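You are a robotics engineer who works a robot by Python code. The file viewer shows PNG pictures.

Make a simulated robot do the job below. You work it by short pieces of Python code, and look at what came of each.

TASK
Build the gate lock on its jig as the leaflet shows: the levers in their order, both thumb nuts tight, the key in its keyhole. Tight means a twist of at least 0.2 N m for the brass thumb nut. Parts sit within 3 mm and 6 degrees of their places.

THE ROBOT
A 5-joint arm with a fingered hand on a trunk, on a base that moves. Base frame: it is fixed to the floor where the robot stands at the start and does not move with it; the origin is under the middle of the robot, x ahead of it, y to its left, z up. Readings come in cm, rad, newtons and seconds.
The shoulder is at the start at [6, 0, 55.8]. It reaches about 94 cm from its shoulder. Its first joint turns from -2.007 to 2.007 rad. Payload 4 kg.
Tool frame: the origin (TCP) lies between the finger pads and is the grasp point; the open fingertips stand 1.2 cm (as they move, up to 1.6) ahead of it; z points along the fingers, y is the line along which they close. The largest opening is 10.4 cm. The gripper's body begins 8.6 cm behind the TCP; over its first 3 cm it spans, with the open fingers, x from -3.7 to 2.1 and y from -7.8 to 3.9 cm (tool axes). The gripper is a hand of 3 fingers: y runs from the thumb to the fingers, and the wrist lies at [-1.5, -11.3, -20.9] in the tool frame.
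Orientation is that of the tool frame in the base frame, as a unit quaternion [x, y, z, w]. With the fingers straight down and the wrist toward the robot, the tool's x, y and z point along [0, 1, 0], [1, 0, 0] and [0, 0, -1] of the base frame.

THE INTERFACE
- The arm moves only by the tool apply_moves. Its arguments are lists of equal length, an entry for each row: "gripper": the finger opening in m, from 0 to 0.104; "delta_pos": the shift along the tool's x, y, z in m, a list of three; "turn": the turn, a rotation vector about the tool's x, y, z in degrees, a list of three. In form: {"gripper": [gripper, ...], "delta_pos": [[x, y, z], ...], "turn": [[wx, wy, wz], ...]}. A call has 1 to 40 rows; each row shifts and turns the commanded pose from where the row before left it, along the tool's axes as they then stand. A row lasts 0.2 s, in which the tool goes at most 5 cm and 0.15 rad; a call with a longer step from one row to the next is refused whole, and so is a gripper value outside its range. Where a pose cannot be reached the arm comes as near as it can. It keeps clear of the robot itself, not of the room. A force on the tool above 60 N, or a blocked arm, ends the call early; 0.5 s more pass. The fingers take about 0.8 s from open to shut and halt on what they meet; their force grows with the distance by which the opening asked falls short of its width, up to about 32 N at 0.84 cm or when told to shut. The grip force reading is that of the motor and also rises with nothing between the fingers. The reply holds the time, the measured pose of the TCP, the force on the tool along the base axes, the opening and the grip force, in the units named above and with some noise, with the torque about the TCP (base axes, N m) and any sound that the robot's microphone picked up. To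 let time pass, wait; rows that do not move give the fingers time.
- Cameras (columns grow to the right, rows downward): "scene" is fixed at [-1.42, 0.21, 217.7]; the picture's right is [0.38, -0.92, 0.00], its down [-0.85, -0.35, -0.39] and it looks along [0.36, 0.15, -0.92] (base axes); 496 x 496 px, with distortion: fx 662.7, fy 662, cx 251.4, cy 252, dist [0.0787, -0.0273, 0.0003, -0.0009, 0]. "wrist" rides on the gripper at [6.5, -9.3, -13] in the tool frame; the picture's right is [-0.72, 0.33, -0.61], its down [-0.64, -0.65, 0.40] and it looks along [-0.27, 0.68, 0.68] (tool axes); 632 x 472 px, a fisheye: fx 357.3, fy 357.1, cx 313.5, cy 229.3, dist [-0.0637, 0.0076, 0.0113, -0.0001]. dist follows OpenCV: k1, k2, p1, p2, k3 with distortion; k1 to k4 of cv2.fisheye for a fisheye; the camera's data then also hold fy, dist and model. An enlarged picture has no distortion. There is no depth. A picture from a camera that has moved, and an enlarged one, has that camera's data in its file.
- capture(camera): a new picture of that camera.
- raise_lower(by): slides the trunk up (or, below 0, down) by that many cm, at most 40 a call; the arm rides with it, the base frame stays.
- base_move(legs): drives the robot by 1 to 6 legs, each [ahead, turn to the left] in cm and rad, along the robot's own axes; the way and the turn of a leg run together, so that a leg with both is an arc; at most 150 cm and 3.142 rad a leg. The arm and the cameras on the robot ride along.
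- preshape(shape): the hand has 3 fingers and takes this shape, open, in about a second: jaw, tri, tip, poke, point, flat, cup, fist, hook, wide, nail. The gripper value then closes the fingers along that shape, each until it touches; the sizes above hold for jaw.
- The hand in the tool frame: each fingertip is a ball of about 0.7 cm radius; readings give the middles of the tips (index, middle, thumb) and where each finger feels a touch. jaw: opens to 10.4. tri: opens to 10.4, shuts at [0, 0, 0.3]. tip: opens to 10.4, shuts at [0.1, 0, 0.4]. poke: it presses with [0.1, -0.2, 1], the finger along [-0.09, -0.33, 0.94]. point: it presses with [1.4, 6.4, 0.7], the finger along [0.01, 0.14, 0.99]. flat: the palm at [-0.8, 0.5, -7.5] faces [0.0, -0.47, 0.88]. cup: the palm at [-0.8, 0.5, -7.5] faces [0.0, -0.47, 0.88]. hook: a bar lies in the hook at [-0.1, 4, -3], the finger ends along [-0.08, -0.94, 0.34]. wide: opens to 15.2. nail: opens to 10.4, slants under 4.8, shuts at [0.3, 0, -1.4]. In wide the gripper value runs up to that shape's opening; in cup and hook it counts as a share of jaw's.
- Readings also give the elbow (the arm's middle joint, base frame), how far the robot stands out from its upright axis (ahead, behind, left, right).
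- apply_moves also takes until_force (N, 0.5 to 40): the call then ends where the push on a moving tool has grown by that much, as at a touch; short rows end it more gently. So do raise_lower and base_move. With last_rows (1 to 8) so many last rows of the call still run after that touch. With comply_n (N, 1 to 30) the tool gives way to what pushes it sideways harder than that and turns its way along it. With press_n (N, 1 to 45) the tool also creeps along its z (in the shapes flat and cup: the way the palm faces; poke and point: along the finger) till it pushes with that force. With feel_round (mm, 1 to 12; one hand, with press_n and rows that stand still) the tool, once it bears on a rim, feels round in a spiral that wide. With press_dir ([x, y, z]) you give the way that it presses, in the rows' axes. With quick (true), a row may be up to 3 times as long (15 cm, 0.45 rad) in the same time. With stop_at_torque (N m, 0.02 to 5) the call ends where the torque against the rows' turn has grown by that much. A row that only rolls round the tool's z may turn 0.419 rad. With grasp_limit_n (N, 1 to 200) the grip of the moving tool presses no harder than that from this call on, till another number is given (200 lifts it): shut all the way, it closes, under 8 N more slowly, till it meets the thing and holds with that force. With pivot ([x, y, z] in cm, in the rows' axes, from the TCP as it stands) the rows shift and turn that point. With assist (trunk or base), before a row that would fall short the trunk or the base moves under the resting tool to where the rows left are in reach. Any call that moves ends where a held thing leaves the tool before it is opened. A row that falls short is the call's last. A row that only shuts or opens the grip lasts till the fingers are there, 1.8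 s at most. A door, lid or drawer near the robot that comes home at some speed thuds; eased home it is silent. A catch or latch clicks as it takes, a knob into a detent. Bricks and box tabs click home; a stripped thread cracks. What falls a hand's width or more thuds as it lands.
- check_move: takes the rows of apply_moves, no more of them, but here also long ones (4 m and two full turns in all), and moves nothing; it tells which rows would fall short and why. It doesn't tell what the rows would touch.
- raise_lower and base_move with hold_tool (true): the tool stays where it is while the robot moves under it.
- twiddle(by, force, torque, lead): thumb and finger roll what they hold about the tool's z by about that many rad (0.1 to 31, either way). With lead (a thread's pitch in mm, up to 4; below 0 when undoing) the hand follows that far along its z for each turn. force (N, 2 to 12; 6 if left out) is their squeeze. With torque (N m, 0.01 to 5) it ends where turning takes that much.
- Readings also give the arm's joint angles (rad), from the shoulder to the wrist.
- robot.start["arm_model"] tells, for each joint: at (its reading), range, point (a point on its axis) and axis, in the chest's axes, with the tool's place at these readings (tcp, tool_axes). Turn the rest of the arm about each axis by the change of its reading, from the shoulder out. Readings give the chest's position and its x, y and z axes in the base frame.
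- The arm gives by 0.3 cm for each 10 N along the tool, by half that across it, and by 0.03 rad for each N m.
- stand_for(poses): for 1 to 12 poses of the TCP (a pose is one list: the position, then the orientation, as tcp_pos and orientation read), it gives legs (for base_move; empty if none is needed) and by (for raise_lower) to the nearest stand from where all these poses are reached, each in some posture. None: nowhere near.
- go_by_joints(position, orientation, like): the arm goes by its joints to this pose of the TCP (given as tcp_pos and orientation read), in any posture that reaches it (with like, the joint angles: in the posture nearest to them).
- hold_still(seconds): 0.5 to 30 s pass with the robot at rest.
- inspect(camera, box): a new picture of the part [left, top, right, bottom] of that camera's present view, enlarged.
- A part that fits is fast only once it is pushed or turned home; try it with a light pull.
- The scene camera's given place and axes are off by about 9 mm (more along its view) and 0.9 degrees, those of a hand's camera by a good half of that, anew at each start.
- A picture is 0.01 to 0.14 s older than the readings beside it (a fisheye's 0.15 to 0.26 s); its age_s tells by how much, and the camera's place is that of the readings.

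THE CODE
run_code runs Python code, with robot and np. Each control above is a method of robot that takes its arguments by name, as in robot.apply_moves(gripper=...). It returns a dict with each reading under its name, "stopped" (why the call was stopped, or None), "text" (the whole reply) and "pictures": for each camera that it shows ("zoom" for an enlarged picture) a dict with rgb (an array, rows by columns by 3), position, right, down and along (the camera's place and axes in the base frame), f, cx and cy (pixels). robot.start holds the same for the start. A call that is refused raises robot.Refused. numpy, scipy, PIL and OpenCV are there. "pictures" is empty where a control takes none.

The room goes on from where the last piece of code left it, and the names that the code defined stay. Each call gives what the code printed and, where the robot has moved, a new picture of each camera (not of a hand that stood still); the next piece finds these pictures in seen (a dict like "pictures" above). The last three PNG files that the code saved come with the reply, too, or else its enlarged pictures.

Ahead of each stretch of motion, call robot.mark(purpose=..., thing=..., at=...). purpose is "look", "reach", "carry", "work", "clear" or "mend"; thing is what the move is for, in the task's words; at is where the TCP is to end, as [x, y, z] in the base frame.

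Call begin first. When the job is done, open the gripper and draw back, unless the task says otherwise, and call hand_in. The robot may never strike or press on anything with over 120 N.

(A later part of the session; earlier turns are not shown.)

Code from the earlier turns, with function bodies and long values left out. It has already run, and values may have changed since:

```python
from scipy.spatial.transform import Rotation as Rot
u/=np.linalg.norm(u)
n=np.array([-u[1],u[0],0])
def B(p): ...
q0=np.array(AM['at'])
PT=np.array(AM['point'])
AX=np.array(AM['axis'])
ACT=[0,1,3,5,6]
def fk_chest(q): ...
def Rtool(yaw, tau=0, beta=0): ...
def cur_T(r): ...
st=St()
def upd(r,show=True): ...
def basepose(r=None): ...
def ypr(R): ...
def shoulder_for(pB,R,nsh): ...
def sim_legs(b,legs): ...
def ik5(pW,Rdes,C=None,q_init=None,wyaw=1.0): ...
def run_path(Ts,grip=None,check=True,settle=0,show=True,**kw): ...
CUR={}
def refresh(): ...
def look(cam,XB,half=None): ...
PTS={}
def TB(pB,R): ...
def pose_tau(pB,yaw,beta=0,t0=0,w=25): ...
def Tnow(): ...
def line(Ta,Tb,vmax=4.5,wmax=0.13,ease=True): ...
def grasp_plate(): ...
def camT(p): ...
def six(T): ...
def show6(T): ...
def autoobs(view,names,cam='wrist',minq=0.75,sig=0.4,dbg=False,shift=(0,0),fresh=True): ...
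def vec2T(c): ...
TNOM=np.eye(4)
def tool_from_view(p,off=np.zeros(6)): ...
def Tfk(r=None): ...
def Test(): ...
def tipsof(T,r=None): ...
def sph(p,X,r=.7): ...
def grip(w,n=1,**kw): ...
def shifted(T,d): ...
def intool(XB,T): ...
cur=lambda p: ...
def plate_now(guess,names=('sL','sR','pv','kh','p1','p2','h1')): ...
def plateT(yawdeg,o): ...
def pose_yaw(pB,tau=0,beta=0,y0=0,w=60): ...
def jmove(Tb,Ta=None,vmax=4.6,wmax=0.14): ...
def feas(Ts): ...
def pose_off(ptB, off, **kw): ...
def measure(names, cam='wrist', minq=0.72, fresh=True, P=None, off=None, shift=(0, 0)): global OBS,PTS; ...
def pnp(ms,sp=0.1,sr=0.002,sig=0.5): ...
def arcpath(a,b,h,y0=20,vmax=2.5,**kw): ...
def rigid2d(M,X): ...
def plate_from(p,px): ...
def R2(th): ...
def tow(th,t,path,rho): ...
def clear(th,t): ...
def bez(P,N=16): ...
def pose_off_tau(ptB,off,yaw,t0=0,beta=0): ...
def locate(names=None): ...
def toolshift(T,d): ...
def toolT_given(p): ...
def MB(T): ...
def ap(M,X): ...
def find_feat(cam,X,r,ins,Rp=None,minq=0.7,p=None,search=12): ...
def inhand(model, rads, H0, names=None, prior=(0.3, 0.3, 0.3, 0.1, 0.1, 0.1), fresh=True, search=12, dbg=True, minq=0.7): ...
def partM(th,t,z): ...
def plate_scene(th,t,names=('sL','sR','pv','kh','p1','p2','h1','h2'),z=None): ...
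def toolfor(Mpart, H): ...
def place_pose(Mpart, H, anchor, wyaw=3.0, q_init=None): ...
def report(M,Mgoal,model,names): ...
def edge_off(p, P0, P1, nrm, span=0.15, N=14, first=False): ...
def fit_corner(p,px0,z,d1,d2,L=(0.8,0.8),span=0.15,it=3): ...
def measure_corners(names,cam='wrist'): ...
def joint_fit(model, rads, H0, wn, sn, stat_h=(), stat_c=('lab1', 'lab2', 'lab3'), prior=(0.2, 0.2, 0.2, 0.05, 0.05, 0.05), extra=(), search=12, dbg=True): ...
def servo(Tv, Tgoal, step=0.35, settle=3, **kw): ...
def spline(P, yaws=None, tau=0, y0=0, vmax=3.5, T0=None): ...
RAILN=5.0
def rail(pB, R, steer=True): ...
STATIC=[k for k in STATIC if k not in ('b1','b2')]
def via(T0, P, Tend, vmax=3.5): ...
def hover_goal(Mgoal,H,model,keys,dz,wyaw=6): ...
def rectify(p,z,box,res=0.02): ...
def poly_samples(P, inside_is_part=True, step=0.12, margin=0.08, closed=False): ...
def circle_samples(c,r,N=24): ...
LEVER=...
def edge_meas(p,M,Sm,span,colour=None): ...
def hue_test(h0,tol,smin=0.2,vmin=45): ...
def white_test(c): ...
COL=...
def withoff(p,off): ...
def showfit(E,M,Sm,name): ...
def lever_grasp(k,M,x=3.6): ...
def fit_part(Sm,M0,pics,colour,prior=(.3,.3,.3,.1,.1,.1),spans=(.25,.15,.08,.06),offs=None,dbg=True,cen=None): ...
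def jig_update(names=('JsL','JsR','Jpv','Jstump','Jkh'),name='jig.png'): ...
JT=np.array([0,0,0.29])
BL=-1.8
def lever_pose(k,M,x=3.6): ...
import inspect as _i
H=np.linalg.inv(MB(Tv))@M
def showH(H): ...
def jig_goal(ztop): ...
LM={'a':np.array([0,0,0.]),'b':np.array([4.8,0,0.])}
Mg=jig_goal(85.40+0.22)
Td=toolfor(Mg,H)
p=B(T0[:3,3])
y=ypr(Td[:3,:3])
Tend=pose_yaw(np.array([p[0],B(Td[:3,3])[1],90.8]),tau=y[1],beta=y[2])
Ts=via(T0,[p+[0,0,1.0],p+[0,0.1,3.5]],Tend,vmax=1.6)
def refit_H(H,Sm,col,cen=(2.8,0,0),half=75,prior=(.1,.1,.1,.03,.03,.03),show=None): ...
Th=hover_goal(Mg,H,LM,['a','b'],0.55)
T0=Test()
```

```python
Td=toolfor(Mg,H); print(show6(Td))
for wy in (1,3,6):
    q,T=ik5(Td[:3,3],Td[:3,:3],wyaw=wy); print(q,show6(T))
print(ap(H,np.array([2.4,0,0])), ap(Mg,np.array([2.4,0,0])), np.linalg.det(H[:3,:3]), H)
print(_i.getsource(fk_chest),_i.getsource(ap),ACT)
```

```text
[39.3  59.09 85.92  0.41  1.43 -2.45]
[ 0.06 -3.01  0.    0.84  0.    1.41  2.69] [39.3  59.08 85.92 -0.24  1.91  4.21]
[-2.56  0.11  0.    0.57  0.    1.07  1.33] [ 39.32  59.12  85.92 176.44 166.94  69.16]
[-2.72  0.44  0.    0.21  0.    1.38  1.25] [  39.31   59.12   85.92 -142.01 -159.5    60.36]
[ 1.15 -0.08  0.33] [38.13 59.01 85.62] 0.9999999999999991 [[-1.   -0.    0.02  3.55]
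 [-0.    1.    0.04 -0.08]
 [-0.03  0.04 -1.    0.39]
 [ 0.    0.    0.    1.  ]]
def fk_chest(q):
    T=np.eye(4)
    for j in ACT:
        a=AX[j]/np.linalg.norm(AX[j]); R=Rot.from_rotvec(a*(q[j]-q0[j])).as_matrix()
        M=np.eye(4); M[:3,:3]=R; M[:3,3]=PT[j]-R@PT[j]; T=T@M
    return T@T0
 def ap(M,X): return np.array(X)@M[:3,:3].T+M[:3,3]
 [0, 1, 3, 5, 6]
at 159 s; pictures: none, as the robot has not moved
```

```python
am=robot.start['arm_model']; print(am.keys() if isinstance(am,dict) else type(am))
print({k:v for k,v in am.items() if k in('tcp','tool_axes')})
import types,dis
def gl(f):
    out=set()
    def rec(c):
        for ins in dis.get_instructions(c):
            if ins.opname=='LOAD_GLOBAL': out.add(ins.argval)
        for k in c.co_consts:
            if isinstance(k,types.CodeType): rec(k)
    rec(f.__code__); return out
dep={}
for n_,f_ in list(globals().items()):
    if isinstance(f_,types.FunctionType) and f_.__globals__ is globals():
        for g_ in gl(f_):
            if g_ in globals() and not isinstance(globals()[g_],(types.FunctionType,types.ModuleType,type)): dep.setdefault(g_,[]).append(n_)
print({k:v[:3] for k,v in dep.items()})
```

```text
dict_keys(['at', 'range', 'point', 'axis', 'slides', 'tcp', 'tool_axes'])
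{'tcp': [13.38, 28.14, 65.33], 'tool_axes': [[-0.9467, 0.3064, 0.0994], [0.2466, 0.4908, 0.8356], [0.2073, 0.8156, -0.5402]]}
{'robot': ['zoom', 'zs', 'chk'], 'u': ['B'], 'n': ['B'], 'AX': ['fk_chest'], 'PT': ['fk_chest'], 'ACT': ['fk_chest', 'ik5'], 'T0': ['fk_chest'], 'q0': ['fk_chest'], 'RB': ['W', 'Rtool', 'ypr'], 'Z': ['height'], 'st': ['upd', 'chestT', 'ik5'], 'THU': ['basepose'], 'A_T': ['shoulder_for', 'planeerr'], 'J4_T': ['shoulder_for', 'planeerr'], 'C': ['fn'], 'qb': ['fn'], 'qa': ['fn'], 'CAL': ['camRT', 'BA', 'tool_from_view'], 'CUR': ['refresh', 'rawpx', 'f'], 'INTR': ['rawpx'], 'OBS': ['addobs', 'BA', 'measure'], 'VIEWOFF': ['BA'], 'GROUPS': ['BA'], 'KNOWN': ['BA'], 'PTS': ['BA', 'grasp_plate', 'autoobs'], 'RAD': ['autoobs', 'plate_now', 'plate_from'], 'TNOM': ['tool_from_view'], 'tb': ['cur'], 'NEW': ['cur'], 'PLATE': ['plateT', 'plate_from', 'tow'], 'ZP': ['plate_from', 'plate_scene'], 'COM': ['tow'], 'PC': ['clear'], 'STATIC': ['locate'], 'CORN': ['measure_corners'], 'RAILN': ['rail'], 'NOTCH': ['lever_grasp'], 'JT': ['lever_pose'], 'BL': ['lever_pose']}
at 159 s; pictures: none, as the robot has not moved
```

```python
print(u,n,TNOM.shape,q0)
def mkfk(axes_as_rows):
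    T=np.eye(4); A=np.array(am['tool_axes'],float); A=A.T if axes_as_rows else A
    T[:3,:3]=Rot.from_matrix(A).as_matrix(); T[:3,3]=am['tcp']; return T
for flag in (True,False):
    T0=mkfk(flag); print(flag,show6(Tfk()),show6(cur_T(st.r)))
_FK0=mkfk(True)
def fk_chest(q):
    T=np.eye(4)
    for j in ACT:
        a=AX[j]/np.linalg.norm(AX[j]); R=Rot.from_rotvec(a*(q[j]-q0[j])).as_matrix()
        M=np.eye(4); M[:3,:3]=R; M[:3,3]=PT[j]-R@PT[j]; T=T@M
    return T@_FK0
print(show6(Test()))
Th=hover_goal(Mg,H,LM,['a','b'],0.55); print(show6(Th)); report(MB(Th)@H,Mg,LM,['a','b'])
```

```text
[ 0.57 -0.82  0.  ] [0.82 0.57 0.  ] (4, 4) [-1.25 -0.31  0.    0.76  0.    1.05  0.1 ]
True [43.16 59.45 90.7  -2.16  1.28 -2.26] [43.3  59.47 90.73 -2.26  1.33 -2.41]
False [43.16 59.45 90.7  -5.49  7.56 -0.85] [43.3  59.47 90.73 -2.26  1.33 -2.41]
[43.22 59.47 90.76 -2.16  1.28 -2.26]
[39.3  59.09 86.49  0.39  2.39 -2.4 ]
  part rot [-0.06  0.96  0.35] goal yaw 0.33 {'a': [0.0, -0.001, 0.63], 'b': [-0.0, 0.001, 0.55]}
at 159 s; pictures: none, as the robot has not moved
```

```python
Ta=Test()
r=run_path(via(Ta,[],Th,vmax=1.8),settle=3)
def jig_view(stat_h=('JsL','Jpv','Jpin1','Jkh','JsR','nutR2'),stat_c=('lab1','lab2','lab3')):
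    refresh(); ms=measure_corners(stat_c)+measure(list(stat_h),fresh=False); off,e=pnp(ms); Tv=tool_from_view(CUR['wrist'],off)
    print('  jig',[m[0] for m in ms],'res',np.abs(e).max().round(2),'vision',show6(Tv),'est',show6(Test())); return Tv,off
Tv,off=jig_view()
Mh=MB(Tv)@H
pw=look('wrist',ap(Mh,[2.8,0,0]),75); ps=look('scene',ap(Mh,[2.5,0,0]),42)
M,E=fit_part(LEVER,Mh,[pw,ps],COL['red'],prior=(.2,.2,.1,.02,.02,.03),offs=off)
showfit(E,M,LEVER,'a.png'); report(M,Mg,LM,['a','b']); showH(np.linalg.inv(MB(Tv))@M)
```

```text
t 160.2 tcpB [39.35 59.18 86.49] ytb [ 0.33  2.41 -2.62] F [-0.73 -0.71  0.1 ] w 2.02 gf 6.7 base [38.23  4.5 ] -0.4 stop None
    mean force: [-0.27, 0.31, -0.35] | fingertips: [[0.62, 1.59, 0.38], [-1.09, 1.59, 0.3], [-0.03, -1.99, 0.28]] | touch: [[0.61, 1.09, 0.41], [-1.05, 1.1, 0.35], [0.02, -1.32, 0.36]] | joints allow a turn about the tool's z of: [0.0, 0.0]
  jig ['lab1', 'lab2', 'JsL', 'Jpin1', 'Jkh', 'JsR'] res 0.54 vision [39.28 59.28 86.31  0.42  2.4  -2.61] est [39.35 59.21 86.43  0.26  2.41 -2.5 ]
  edges [118, 97] of 162 inl 0.88 med 0.49 pos [35.69 59.15 85.92] rot [ 0.92 -1.05  0.26]
  part rot [ 0.92 -1.05  0.26] goal yaw 0.33 {'a': [-0.049, 0.152, 0.302], 'b': [-0.05, 0.147, 0.391]}
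  H [ 3.58 -0.12  0.54] [-1.68 -3.46 -0.11]
at 160 s; pictures: scene, wrist, a.png
```

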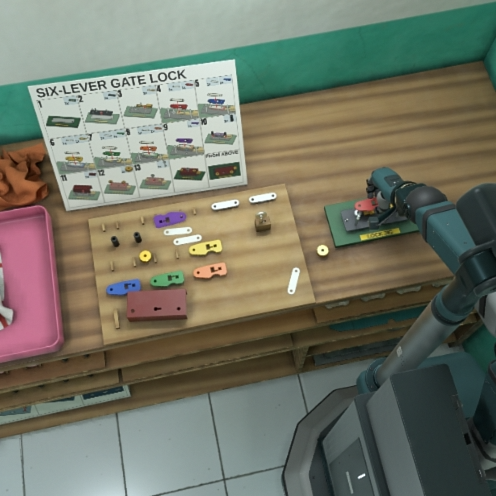

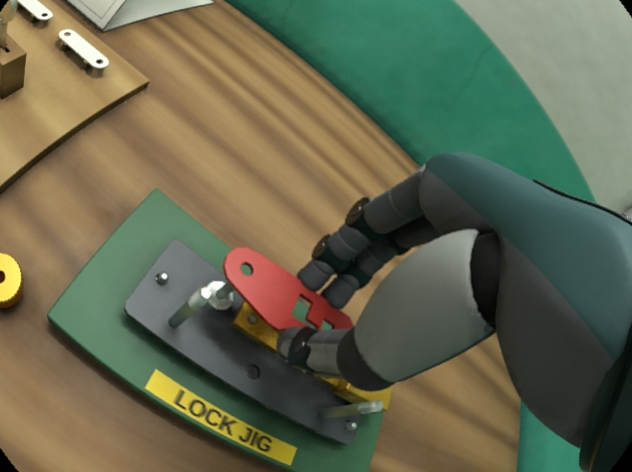

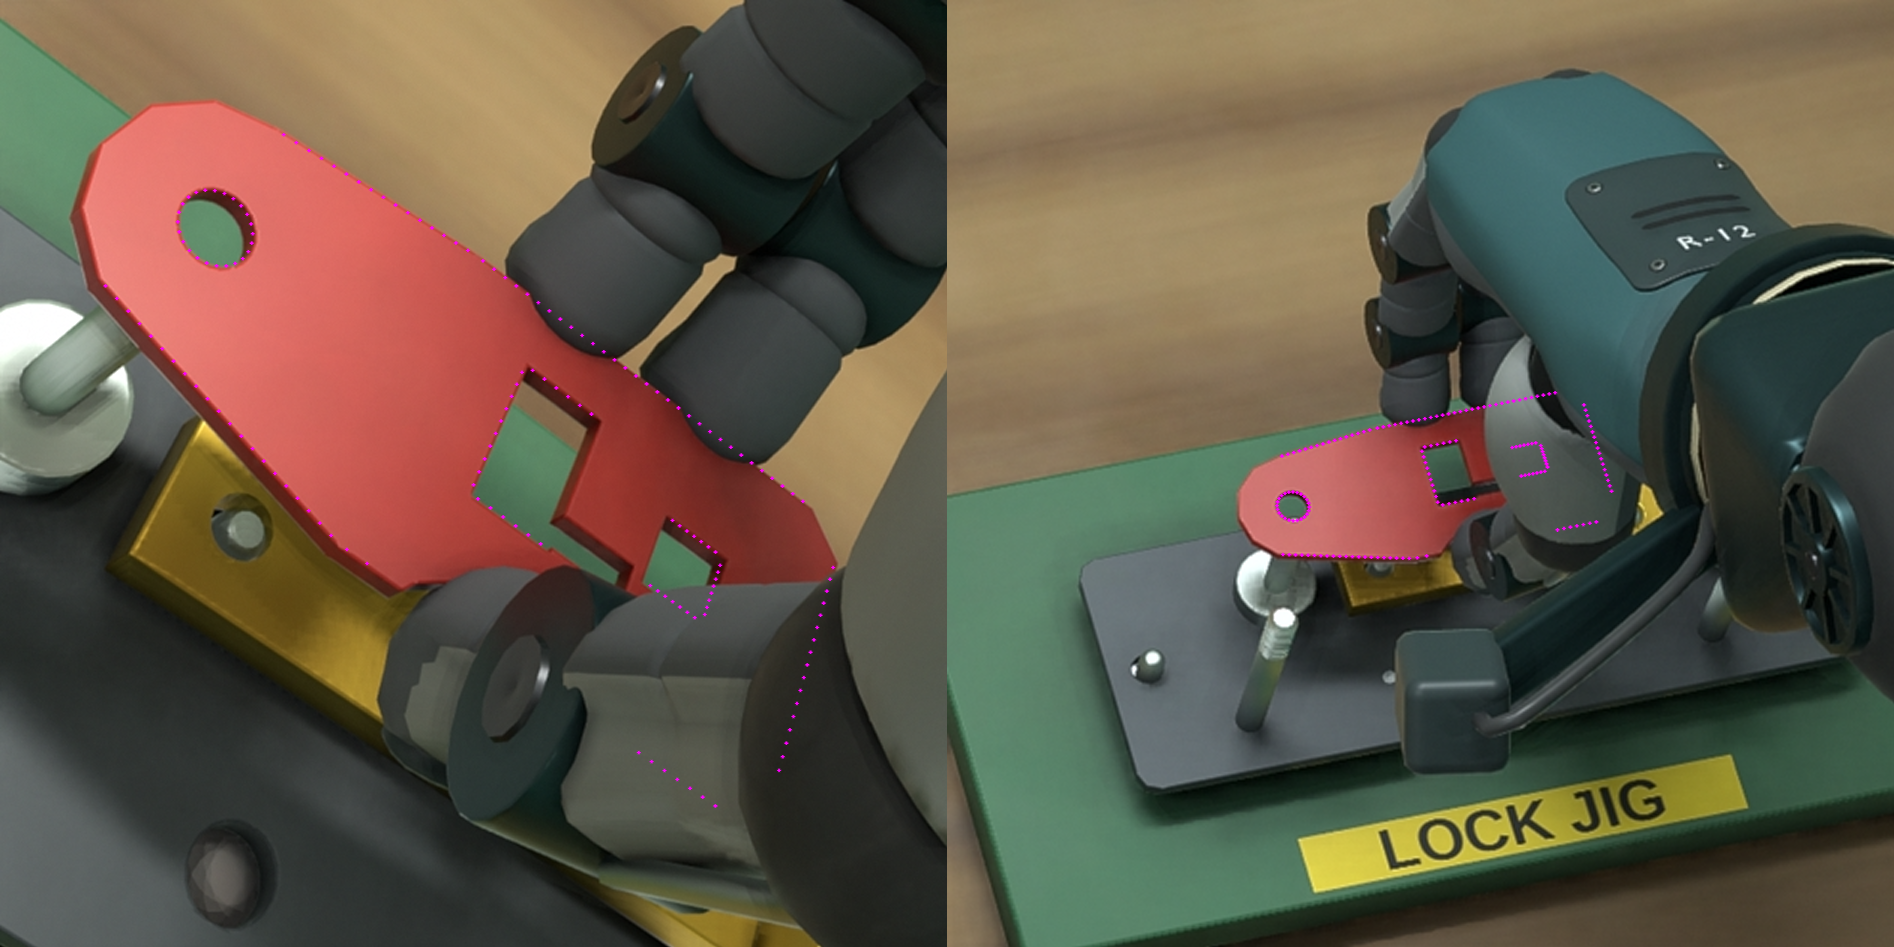

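```python
def meas_part(H,Sm,col,Mg,show='a.png',cen=(2.8,0,0),half=75,prior=(.2,.2,.1,.02,.02,.03),**kw):
    Tv,off=jig_view(**kw); Mh=MB(Tv)@H
    pw=look('wrist',ap(Mh,cen),half); ps=look('scene',ap(Mh,cen),42)
    M,E=fit_part(Sm,Mh,[pw,ps],col,prior=prior,offs=off)
    if show: showfit(E,M,Sm,show)
    report(M,Mg,LM,['a','b']); H2=np.linalg.inv(MB(Tv))@M; showH(H2); return Tv,M,H2
H2=np.linalg.inv(MB(Tv))@M
Tn=shifted(Tv,[0.05,-0.15,-0.2])
r=servo(Tv,Tn,settle=3)
Tv,M,H2=meas_part(H2,LEVER,COL['red'],Mg)
```

```text
t 161.1 tcpB [39.28 58.95 86.35] ytb [ 0.33  2.41 -2.62] F [-0.55  0.62 -0.9 ] w 2.02 gf 7.1 base [38.23  4.5 ] -0.41 stop None
    mean force: [0.09, 0.18, -0.28] | fingertips: [[0.62, 1.59, 0.38], [-1.09, 1.59, 0.3], [-0.03, -1.99, 0.28]] | touch: [[0.64, 1.08, 0.4], [-0.96, 1.12, 0.35], [-0.02, -1.28, 0.33]] | joints allow a turn about the tool's z of: [0.0, 0.0]
  jig ['lab1', 'lab2', 'JsL', 'Jpin1', 'Jkh', 'JsR'] res 0.44 vision [39.25 59.2  86.2   0.4   2.4  -2.59] est [39.27 59.03 86.33  0.37  2.42 -2.62]
  edges [115, 95] of 162 inl 0.92 med 0.46 pos [35.66 59.09 85.78] rot [ 1.   -1.6  -0.13]
  part rot [ 1.   -1.6  -0.13] goal yaw 0.33 {'a': [-0.071, 0.093, 0.162], 'b': [-0.073, 0.055, 0.296]}
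  H [ 3.57 -0.1   0.56] [-1.57 -4.02 -0.46]
at 161 s; pictures: scene, wrist, a.png
```

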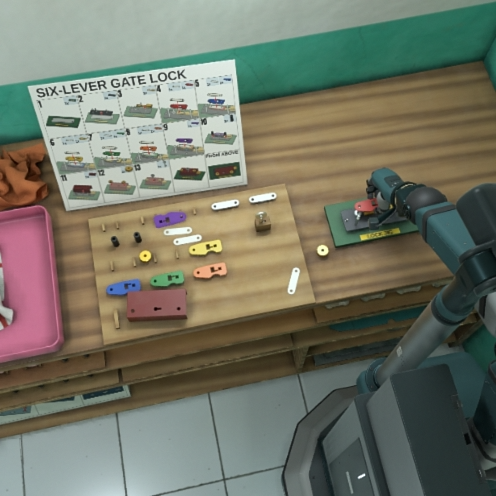

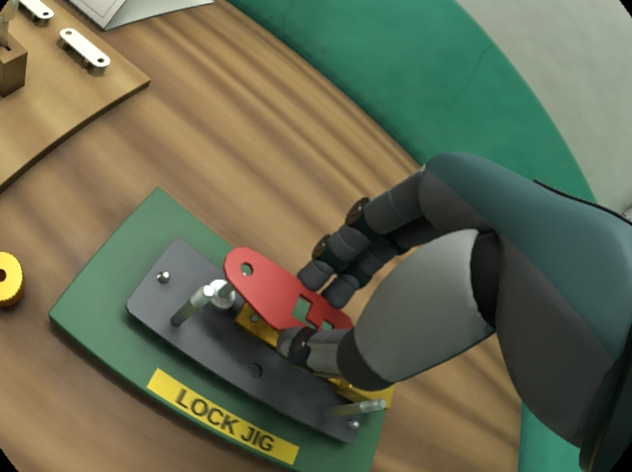

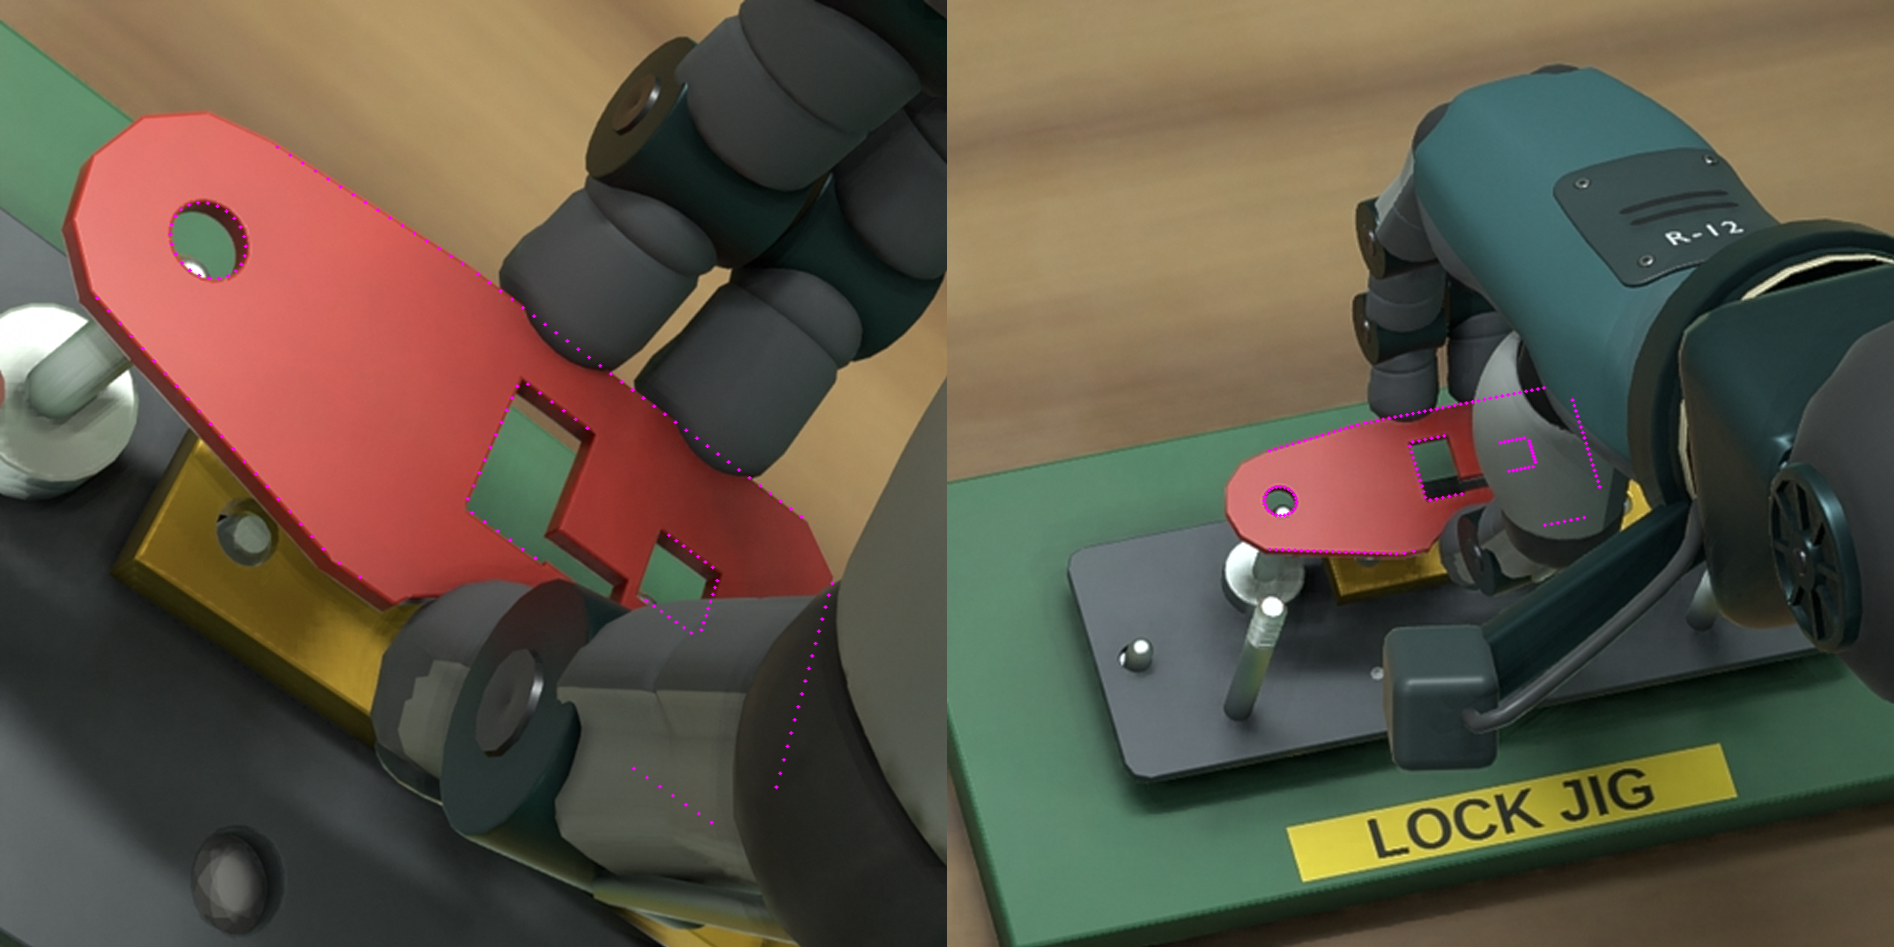

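```python
def descend(Tv,d,dz,first=0.06,steps=(0.15,0.2,0.25),step=0.45,settle=2,**kw):
    q,Ta=ik5(Tv[:3,3],Tv[:3,:3],wyaw=1.0); Ta[:3,3]=Tv[:3,3]
    zs=[first]
    for s in steps:
        if zs[-1]+s<dz: zs.append(zs[-1]+s)
    k=int(np.ceil((dz-zs[-1])/step)); zs+=list(np.linspace(zs[-1],dz,k+1)[1:])
    Ts=[Ta]+[shifted(Ta,[d[0],d[1],-z]) for z in zs]
    return run_path(Ts,settle=settle,check=False,**kw)
r=descend(Tv,[0.09,-0.08],2.4,until_force=3)
Tv,M,H2=meas_part(H2,LEVER,COL['red'],Mg,prior=(.3,.3,.3,.1,.1,.05))
```

```text
t 163.7 tcpB [39.46 58.97 83.91] ytb [ 0.17  2.31 -2.67] F [-0.23 -0.33 -0.5 ] w 1.99 gf 7.1 base [38.23  4.5 ] -0.4 stop None
    mean force: [0.16, 0.18, -0.52] | fingertips: [[0.67, 1.72, 0.41], [-1.15, 1.76, 0.28], [-0.05, -1.77, 0.32]] | touch: [[0.62, 1.26, 0.39], [-1.12, 1.17, 0.31], [0.09, -1.3, 0.33]] | joints allow a turn about the tool's z of: [0.0, 0.0]
  jig ['lab1', 'lab2', 'JsL', 'Jpv', 'Jpin1', 'JsR'] res 0.9 vision [39.39 59.1  83.76  0.39  2.33 -2.64] est [39.4  58.97 83.89  0.25  2.38 -2.67]
  edges [92, 69] of 162 inl 0.86 med 0.34 pos [35.77 58.98 83.4 ] rot [ 1.82 -0.99  0.38]
  part rot [ 1.82 -0.99  0.38] goal yaw 0.33 {'a': [0.034, -0.016, -2.223], 'b': [0.034, -0.012, -2.141]}
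  H [ 3.6  -0.11  0.5 ] [-0.83 -3.31  0.03]
at 164 s; pictures: scene, wrist, a.png
```

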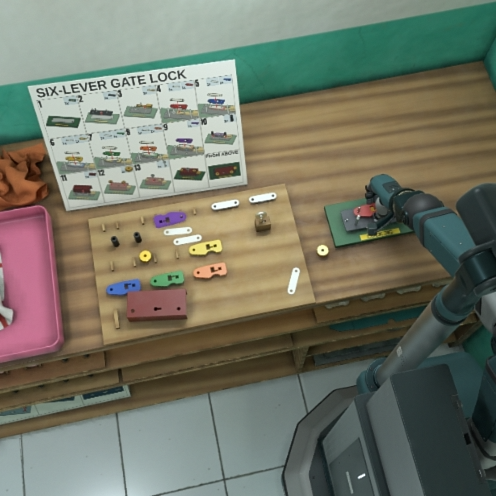

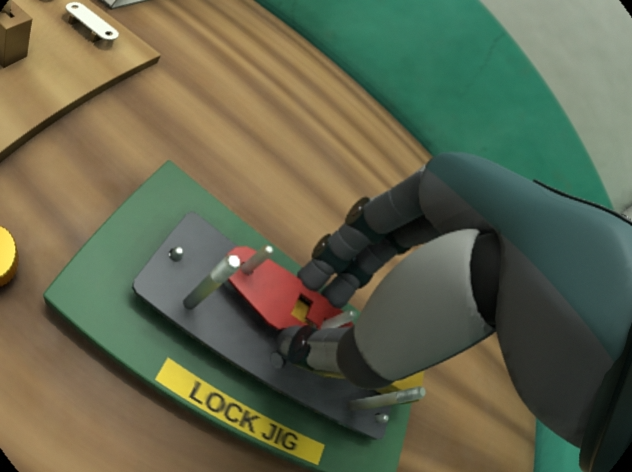

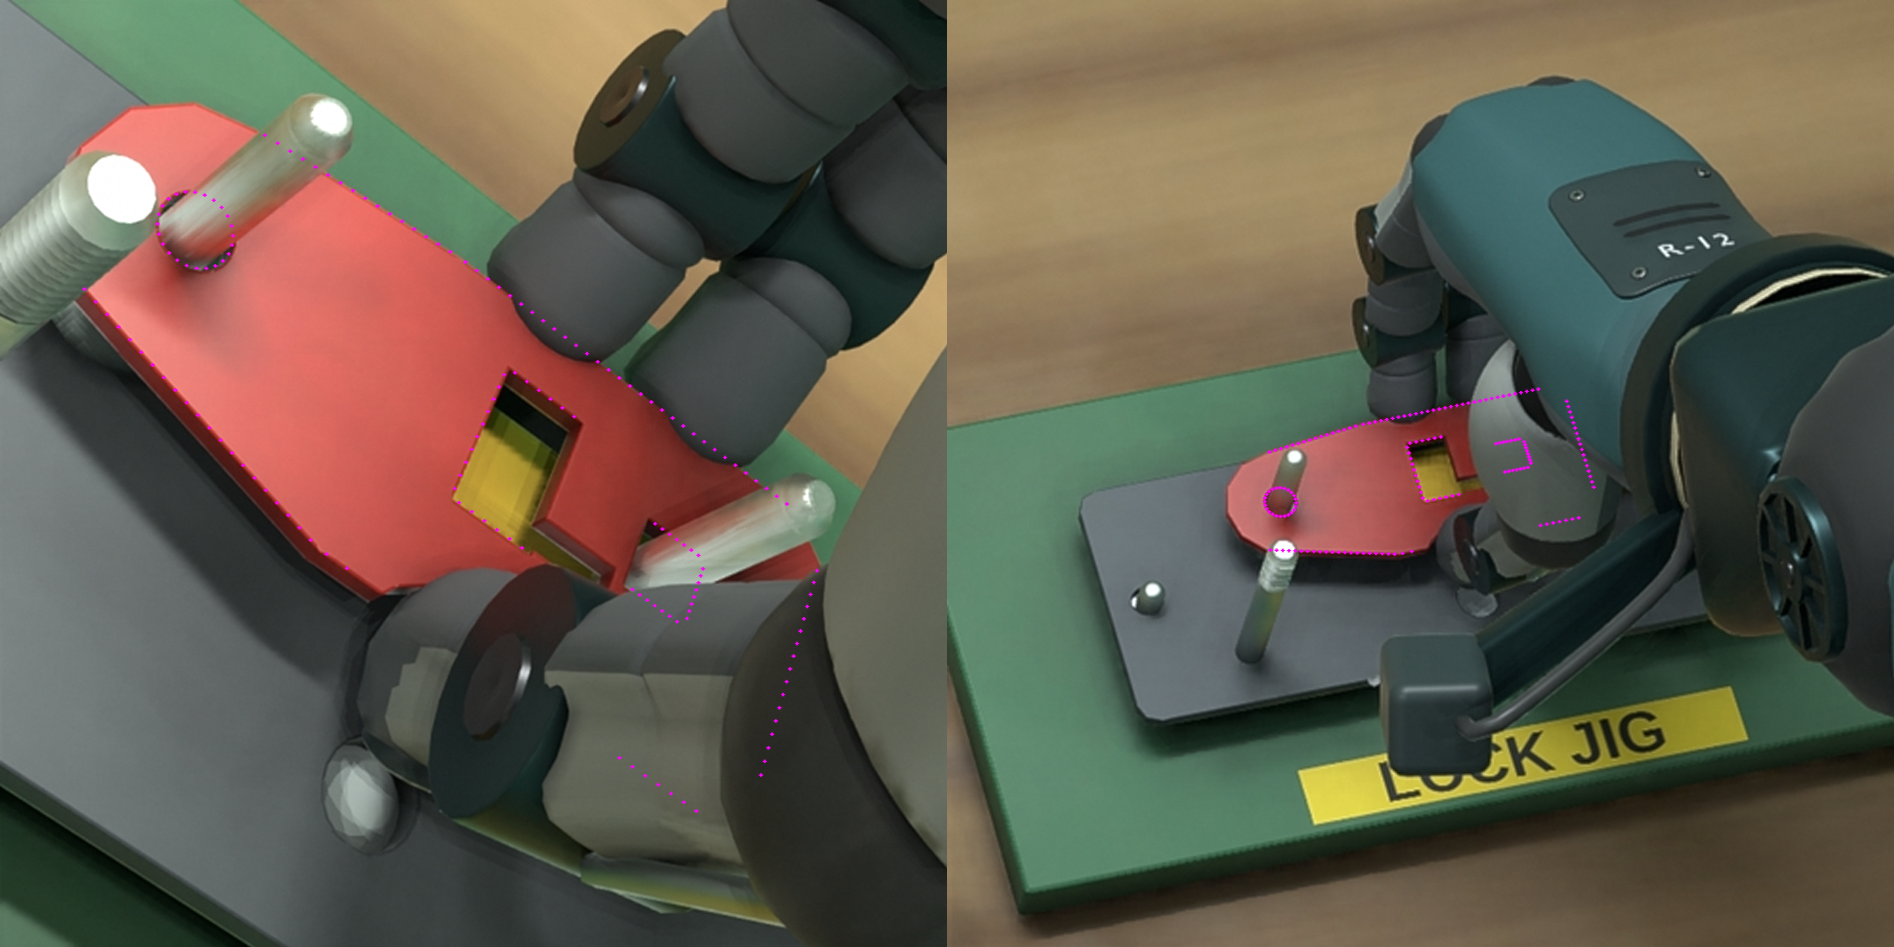

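```python
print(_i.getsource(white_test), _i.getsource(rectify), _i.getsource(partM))
SHIM=np.array(poly_samples([[0,-.85],[4.8,-.85]])+poly_samples([[4.8,.85],[0,.85]])+circle_samples((0,0),.32)+circle_samples((4.8,0),.32))
def Mfrom(a,b,z=None):
    a=np.array(a,float); b=np.array(b,float); yaw=np.arctan2(b[1]-a[1],b[0]-a[0]); M=np.eye(4); M[:3,:3]=Rot.from_euler('z',yaw).as_matrix()
    M[:3,3]=(a+b)/2-2.4*M[:3,0]
    if z is not None: M[2,3]=z
    return M
MS={}
refresh()
ims=[]
for k in 'CD':
    M0=Mfrom(PTS[k+'a'],PTS[k+'b']); ps=look('scene',ap(M0,[2.4,0,0]),42)
    MS[k],E=fit_part(SHIM,M0,[ps],COL['shim'],prior=(.2,.2,.01,.003,.003,.05))
    showfit(E,MS[k],SHIM,f'sh{k}.png')
```

```text
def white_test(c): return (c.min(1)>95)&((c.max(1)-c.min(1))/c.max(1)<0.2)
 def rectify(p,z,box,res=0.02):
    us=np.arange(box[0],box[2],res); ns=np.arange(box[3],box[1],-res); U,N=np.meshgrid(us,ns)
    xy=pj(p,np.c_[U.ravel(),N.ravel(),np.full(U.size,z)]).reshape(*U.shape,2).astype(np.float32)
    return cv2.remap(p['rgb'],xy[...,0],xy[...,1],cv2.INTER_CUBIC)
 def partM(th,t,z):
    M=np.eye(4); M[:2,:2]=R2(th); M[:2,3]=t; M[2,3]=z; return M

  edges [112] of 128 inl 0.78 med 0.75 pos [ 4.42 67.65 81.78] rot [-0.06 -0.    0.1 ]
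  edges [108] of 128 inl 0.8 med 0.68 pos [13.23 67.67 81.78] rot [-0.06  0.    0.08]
at 164 s; pictures: shC.png, shD.png
```

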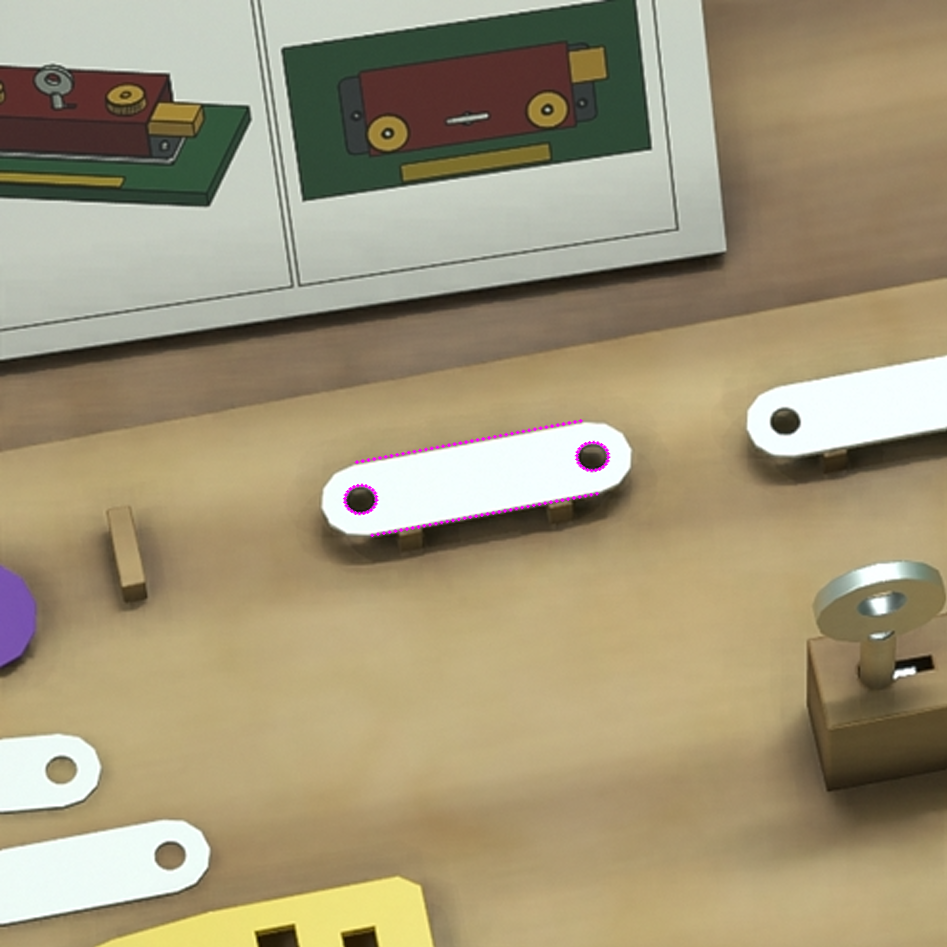

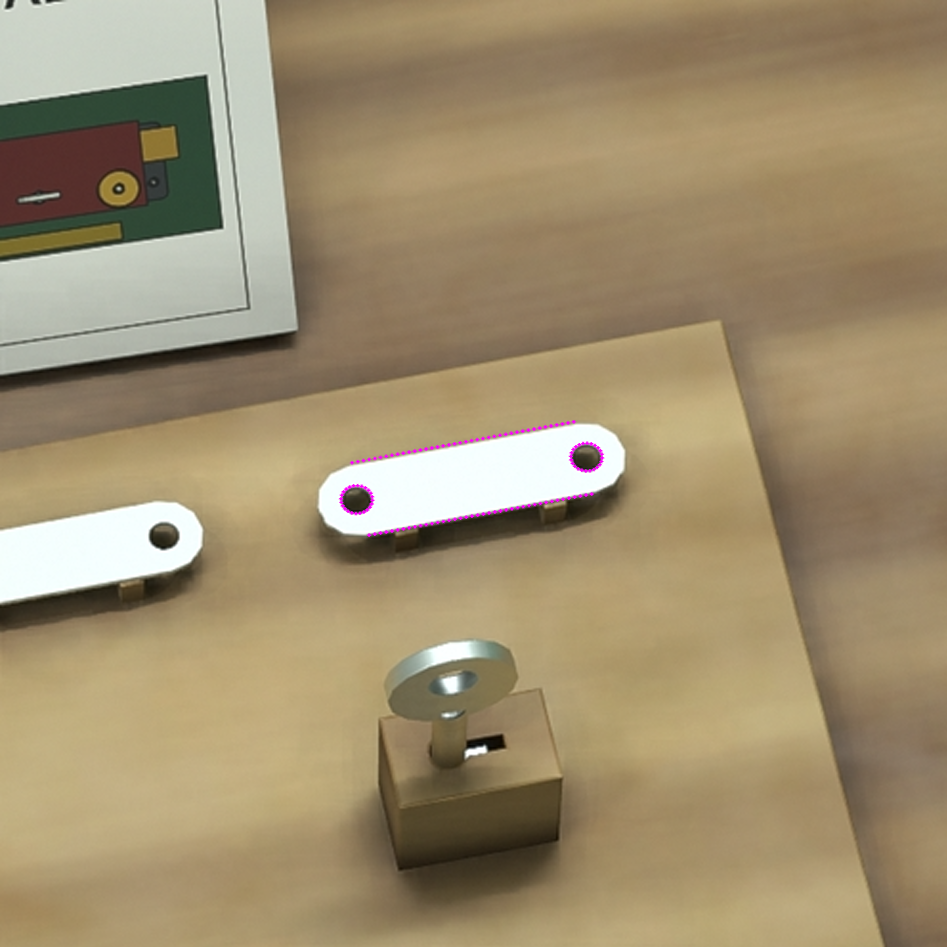

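```python
SHIM=np.array(poly_samples([[0,-.8],[4.8,-.8]])+poly_samples([[4.8,.8],[0,.8]])+circle_samples((0,0),.31)+circle_samples((4.8,0),.31))
RAILLOG=[(57.67,58.86)]
_rail0=rail
def rail2(pB,R,gain=1.0,steer=True):
    b=basepose()
    for i in range(3):
        nsh=b[1]+6*np.sin(b[2]) if i==0 else e[1]+6*np.sin(e[2])
        ush=shoulder_for(pB,R,nsh)[0]; s=(ush-6*np.cos(b[2])-b[0])/np.cos(b[2]); turn=0.0
        if steer and abs(s)>15:
            want=np.clip((RAILN-b[1])/60*(-np.sign(s)),-0.02,0.02)
            turn=float(np.clip(want-b[2],-0.03,0.03))
            if abs(turn)<0.008: turn=0.0
        e=sim_legs(b,[[s,turn]])[-1]
    r=robot.base_move(legs=[[float(s/gain),turn]]); b2=basepose(r); RAILLOG.append((round(s/gain,2),round((b2[0]-b[0])/np.cos(b[2]),2)))
    print('  rail',round(s,2),round(turn,3),RAILLOG[-1]); return upd(r)
def yawof(M): return np.degrees(np.arctan2(M[1,0],M[0,0]))
def ideal(pt,yaw,off=None,beta=None):
    R=Rtool(yaw,0,BL if beta is None else beta); off=JT if off is None else off
    return TB(np.array(pt)-B(R@np.array(off,float)),R)
def leave(n_to,z_to,w,up=2.0,vmax=3.0,beta=None):
    Ta=Test(); p=B(Ta[:3,3]); Te=pose_yaw(np.array([p[0],n_to,z_to]),tau=0,beta=BL if beta is None else beta)
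    return run_path(via(Ta,[p+[0,0,up]],Te,vmax=vmax),grip=w)
robot.mark(purpose='clear',thing='red lever',at=(st.r['tcp_pos']+np.array([0,0,4.])).tolist())
r=grip(0.030)
gp=ap(MS['D'],[2.3,0,-0.05]); Ti=ideal(gp,yawof(MS['D']))
r=leave(B(Ti[:3,3])[1],88.5,0.026,up=3.2)
robot.mark(purpose='reach',thing='shim',at=Ti[:3,3].tolist())
r=rail2(B(Ti[:3,3]),Ti[:3,:3],gain=1.01)
Tg=pose_off(gp,JT,beta=BL); print(show6(Tg))
r=run_path(via(Test(),[],shifted(Tg,[0,0,1.4]),vmax=2.2),settle=2)
jig_update(names=('JsL','JsR','Jpv','Jstump','Jkh'))
```

```text
t 164.8 tcpB [39.46 58.97 83.92] ytb [ 0.17  2.31 -2.67] F [0.53 0.24 0.7 ] w 2.77 gf 0.1 base [38.23  4.5 ] -0.41 stop None
    mean force: [-0.02, -0.09, -0.06] | fingertips: [[0.56, 2.01, 0.43], [-1.06, 2.11, 0.37], [0.05, -2.23, 0.34]] | joints allow a turn about the tool's z of: [0.0, 0.0]
t 166.7 tcpB [39.41 67.59 88.7 ] ytb [ 2.94  0.05 -1.38] F [0.47 0.16 0.  ] w 2.45 gf 0.2 base [38.23  4.49] -0.41 stop None
    fingertips: [[0.68, 2.06, 0.39], [-1.09, 1.95, 0.45], [0.12, -2.12, 0.31]] | joints allow a turn about the tool's z of: [0.0, 0.0]
  rail -27.1 0.016 (np.float64(-26.83), np.float64(-26.37))
t 168.6 tcpB [12.1  67.59 88.49] ytb [ 3.76  0.04 -1.38] F [0.14 0.39 0.2 ] w 2.45 gf 0.1 base [11.86  4.56] 0.53 stop None
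    fingertips: [[0.68, 2.06, 0.39], [-1.09, 1.95, 0.45], [0.12, -2.12, 0.31]]
[15.53 67.66 82.02  0.74 -0.   -1.8 ]
t 170.6 tcpB [15.13 67.59 83.31] ytb [ 0.79  0.03 -1.79] F [-0.5  -0.02 -0.2 ] w 2.45 gf 0.0 base [11.83  4.57] 0.47 stop None
    mean force: [0.11, -0.3, -0.16] | fingertips: [[0.68, 2.06, 0.39], [-1.09, 1.95, 0.45], [0.12, -2.12, 0.31]] | joints allow a turn about the tool's z of: [0.0, 0.0]
   JsL [34.6  56.38 86.93] moved [0.   0.01]
   JsR [44.21 56.43 86.93] moved [-0. -0.]
   Jpv [35.76 59.   85.38] moved [0. 0.]
   Jstump [40.51 59.01 85.4 ] moved [ 0.   -0.01]
   Jkh [39.39 56.6  82.32] moved [ 0. -0.]
at 171 s; pictures: scene, wrist, jig.png
```

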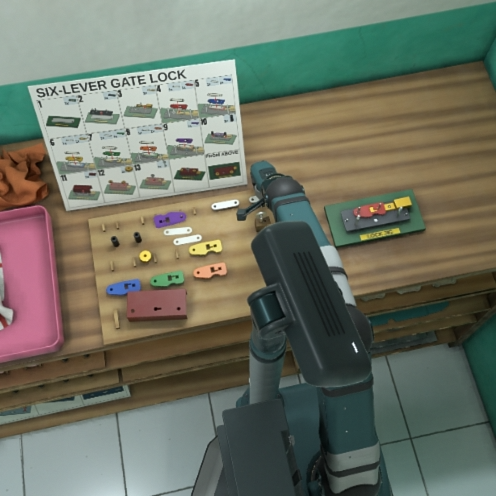

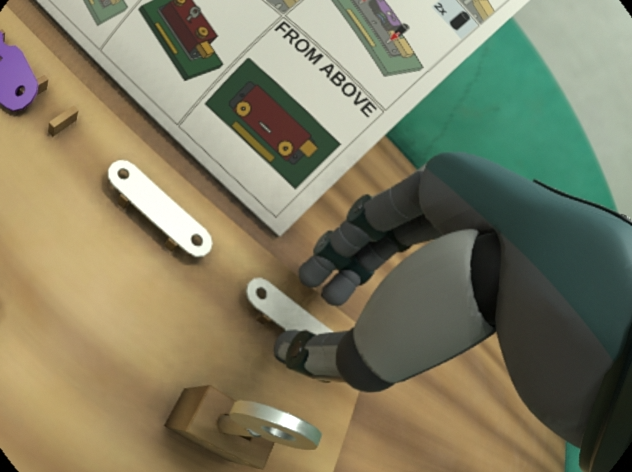

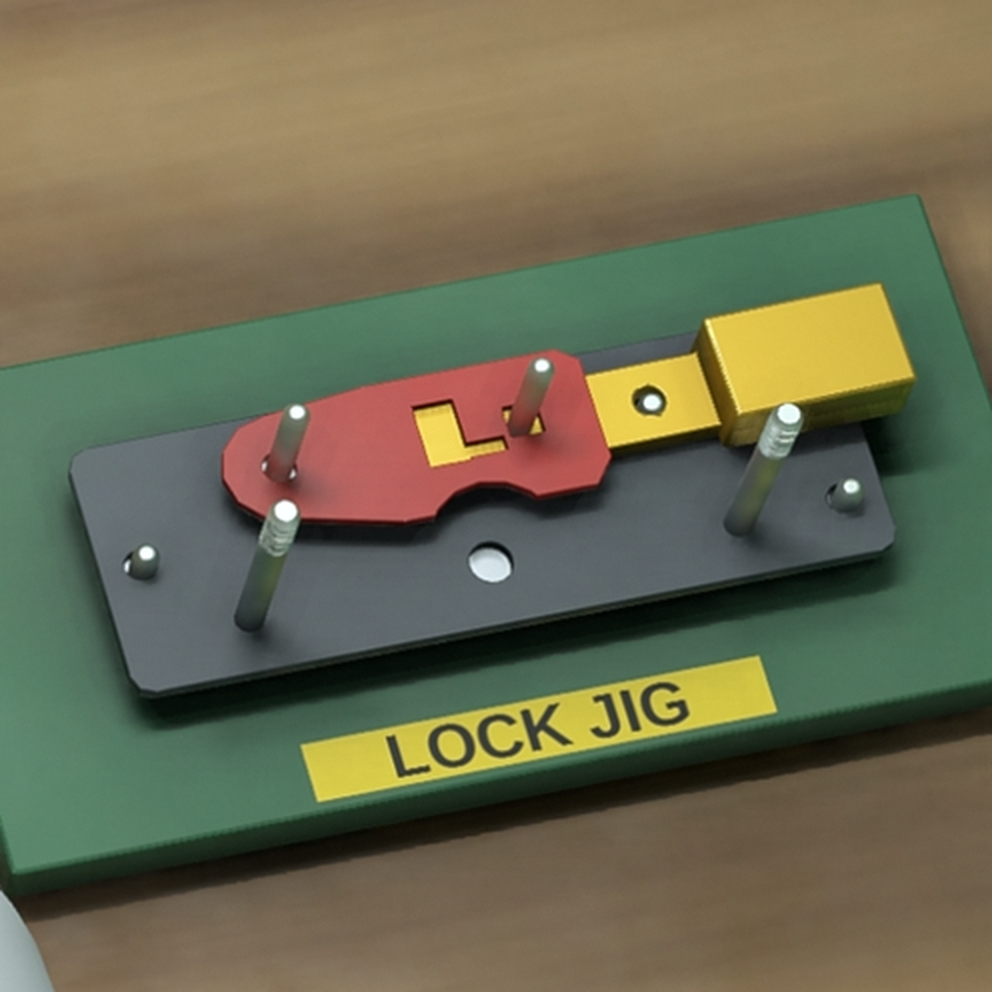

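```python
STATIC.remove('Db') if 'Db' in STATIC else None
Tv,off=locate()
Mred_j=jig_goal(83.04); ps=look('scene',ap(Mred_j,[2.8,0,0]),42)
M,E=fit_part(LEVER,Mred_j,[ps],COL['red'],prior=(.2,.2,.01,.003,.003,.05))
print(show6(Tg), show6(Tv))
```

```text
loc 3 res 0.32 vision [15.3  67.63 83.37  0.86  0.07 -1.83] est [15.22 67.64 83.26  0.86  0.1  -1.76]
  edges [103] of 162 inl 0.88 med 0.44 pos [35.81 59.03 83.04] rot [-0.03 -0.    0.38]
[15.53 67.66 82.02  0.74 -0.   -1.8 ] [15.3  67.63 83.37  0.86  0.07 -1.83]
at 171 s; pictures: 957_zoom.png, 958_zoom.png, 960_zoom.png
```

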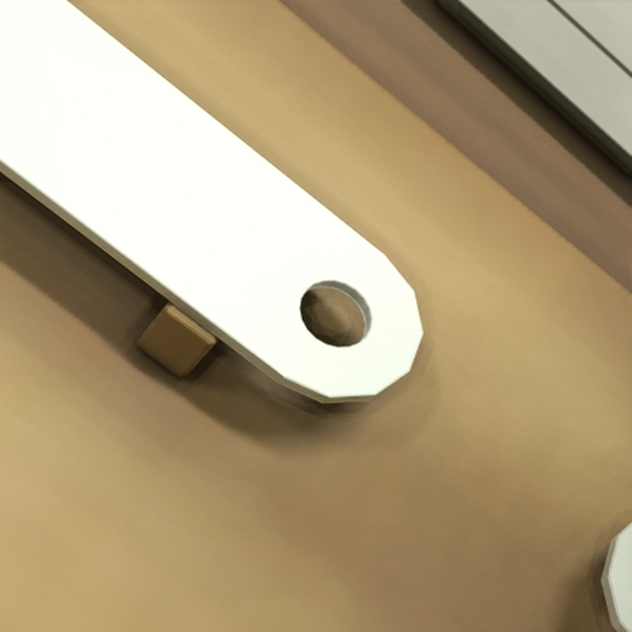

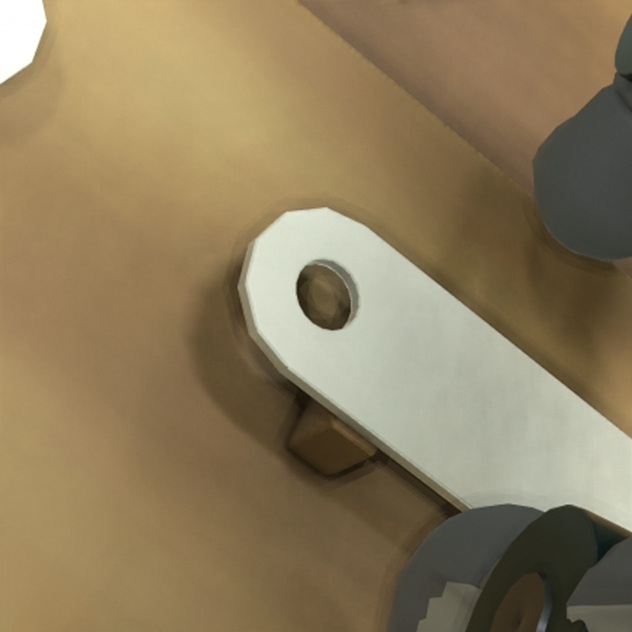

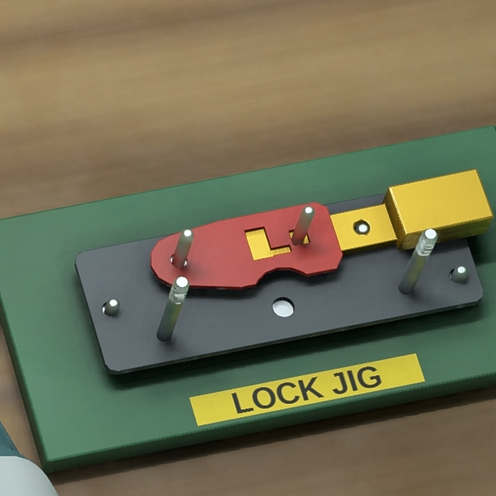

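```python
r=servo(Tv,shifted(Tg,[0.03,0,-0.03]),step=0.45,settle=0,until_force=3)
r=upd(robot.apply_moves(gripper=[0.004]*2,delta_pos=[[0,0,0]]*2,turn=[[0,0,0]]*2,grasp_limit_n=6)); st.grip=0.004
for k in ('Da','Db'):
    if k in STATIC: STATIC.remove(k)
Tv,off=locate()
pw=look('wrist',ap(MS['D'],[1.8,0,0]),75)
M,E=fit_part(SHIM,MS['D'],[pw],COL['shim'],prior=(.3,.3,.03,.01,.01,.1),offs=off); showfit(E,M,SHIM,'a.png')
H=np.linalg.inv(MB(Tv))@M; showH(H)
```

```text
t 172.2 tcpB [15.62 67.64 82.14] ytb [ 0.79 -0.08 -1.85] F [ 0.69 -0.23 -0.9 ] w 2.74 gf 0.1 base [11.83  4.57] 0.46 stop stopped in row 4: the force on the tool changed by as much as was asked; the commanded pose now lies on the row's line, as far along as the tool got
    fingertips: [[0.68, 2.06, 0.39], [-1.09, 1.95, 0.45], [0.12, -2.11, 0.36]] | joints allow a turn about the tool's z of: [0.0, 0.0] | stopped in row 4: the force on the tool changed by as much as was asked; the commanded pose now lies on the row's line, as far along as the tool got
t 173.5 tcpB [15.55 67.61 82.23] ytb [ 0.79  0.03 -1.79] F [-0.21  1.11  0.5 ] w 1.23 gf 5.6 base [11.83  4.57] 0.47 stop None
    mean force: [0.3, 0.41, 0.59] | fingertips: [[0.64, 1.08, 0.36], [-1.05, 1.34, 0.44], [0.01, -1.42, 0.27]] | touch: [[0.56, 0.6, 0.42], [-1.24, 0.75, 0.39], [-0.09, -1.01, 0.24]] | joints allow a turn about the tool's z of: [0.0, 0.0]
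  loc 2 res 0.12 vision [15.46 67.65 82.16  0.79  0.03 -1.85] est [15.45 67.63 82.17  0.77 -0.   -1.87]
  edges [64] of 128 inl 0.94 med 0.28 pos [13.25 67.39 81.79] rot [0.26 0.04 3.86]
  H [ 2.21 -0.24  0.37] [-1.59  0.11  3.07]
at 173 s; pictures: scene, wrist, a.png
```

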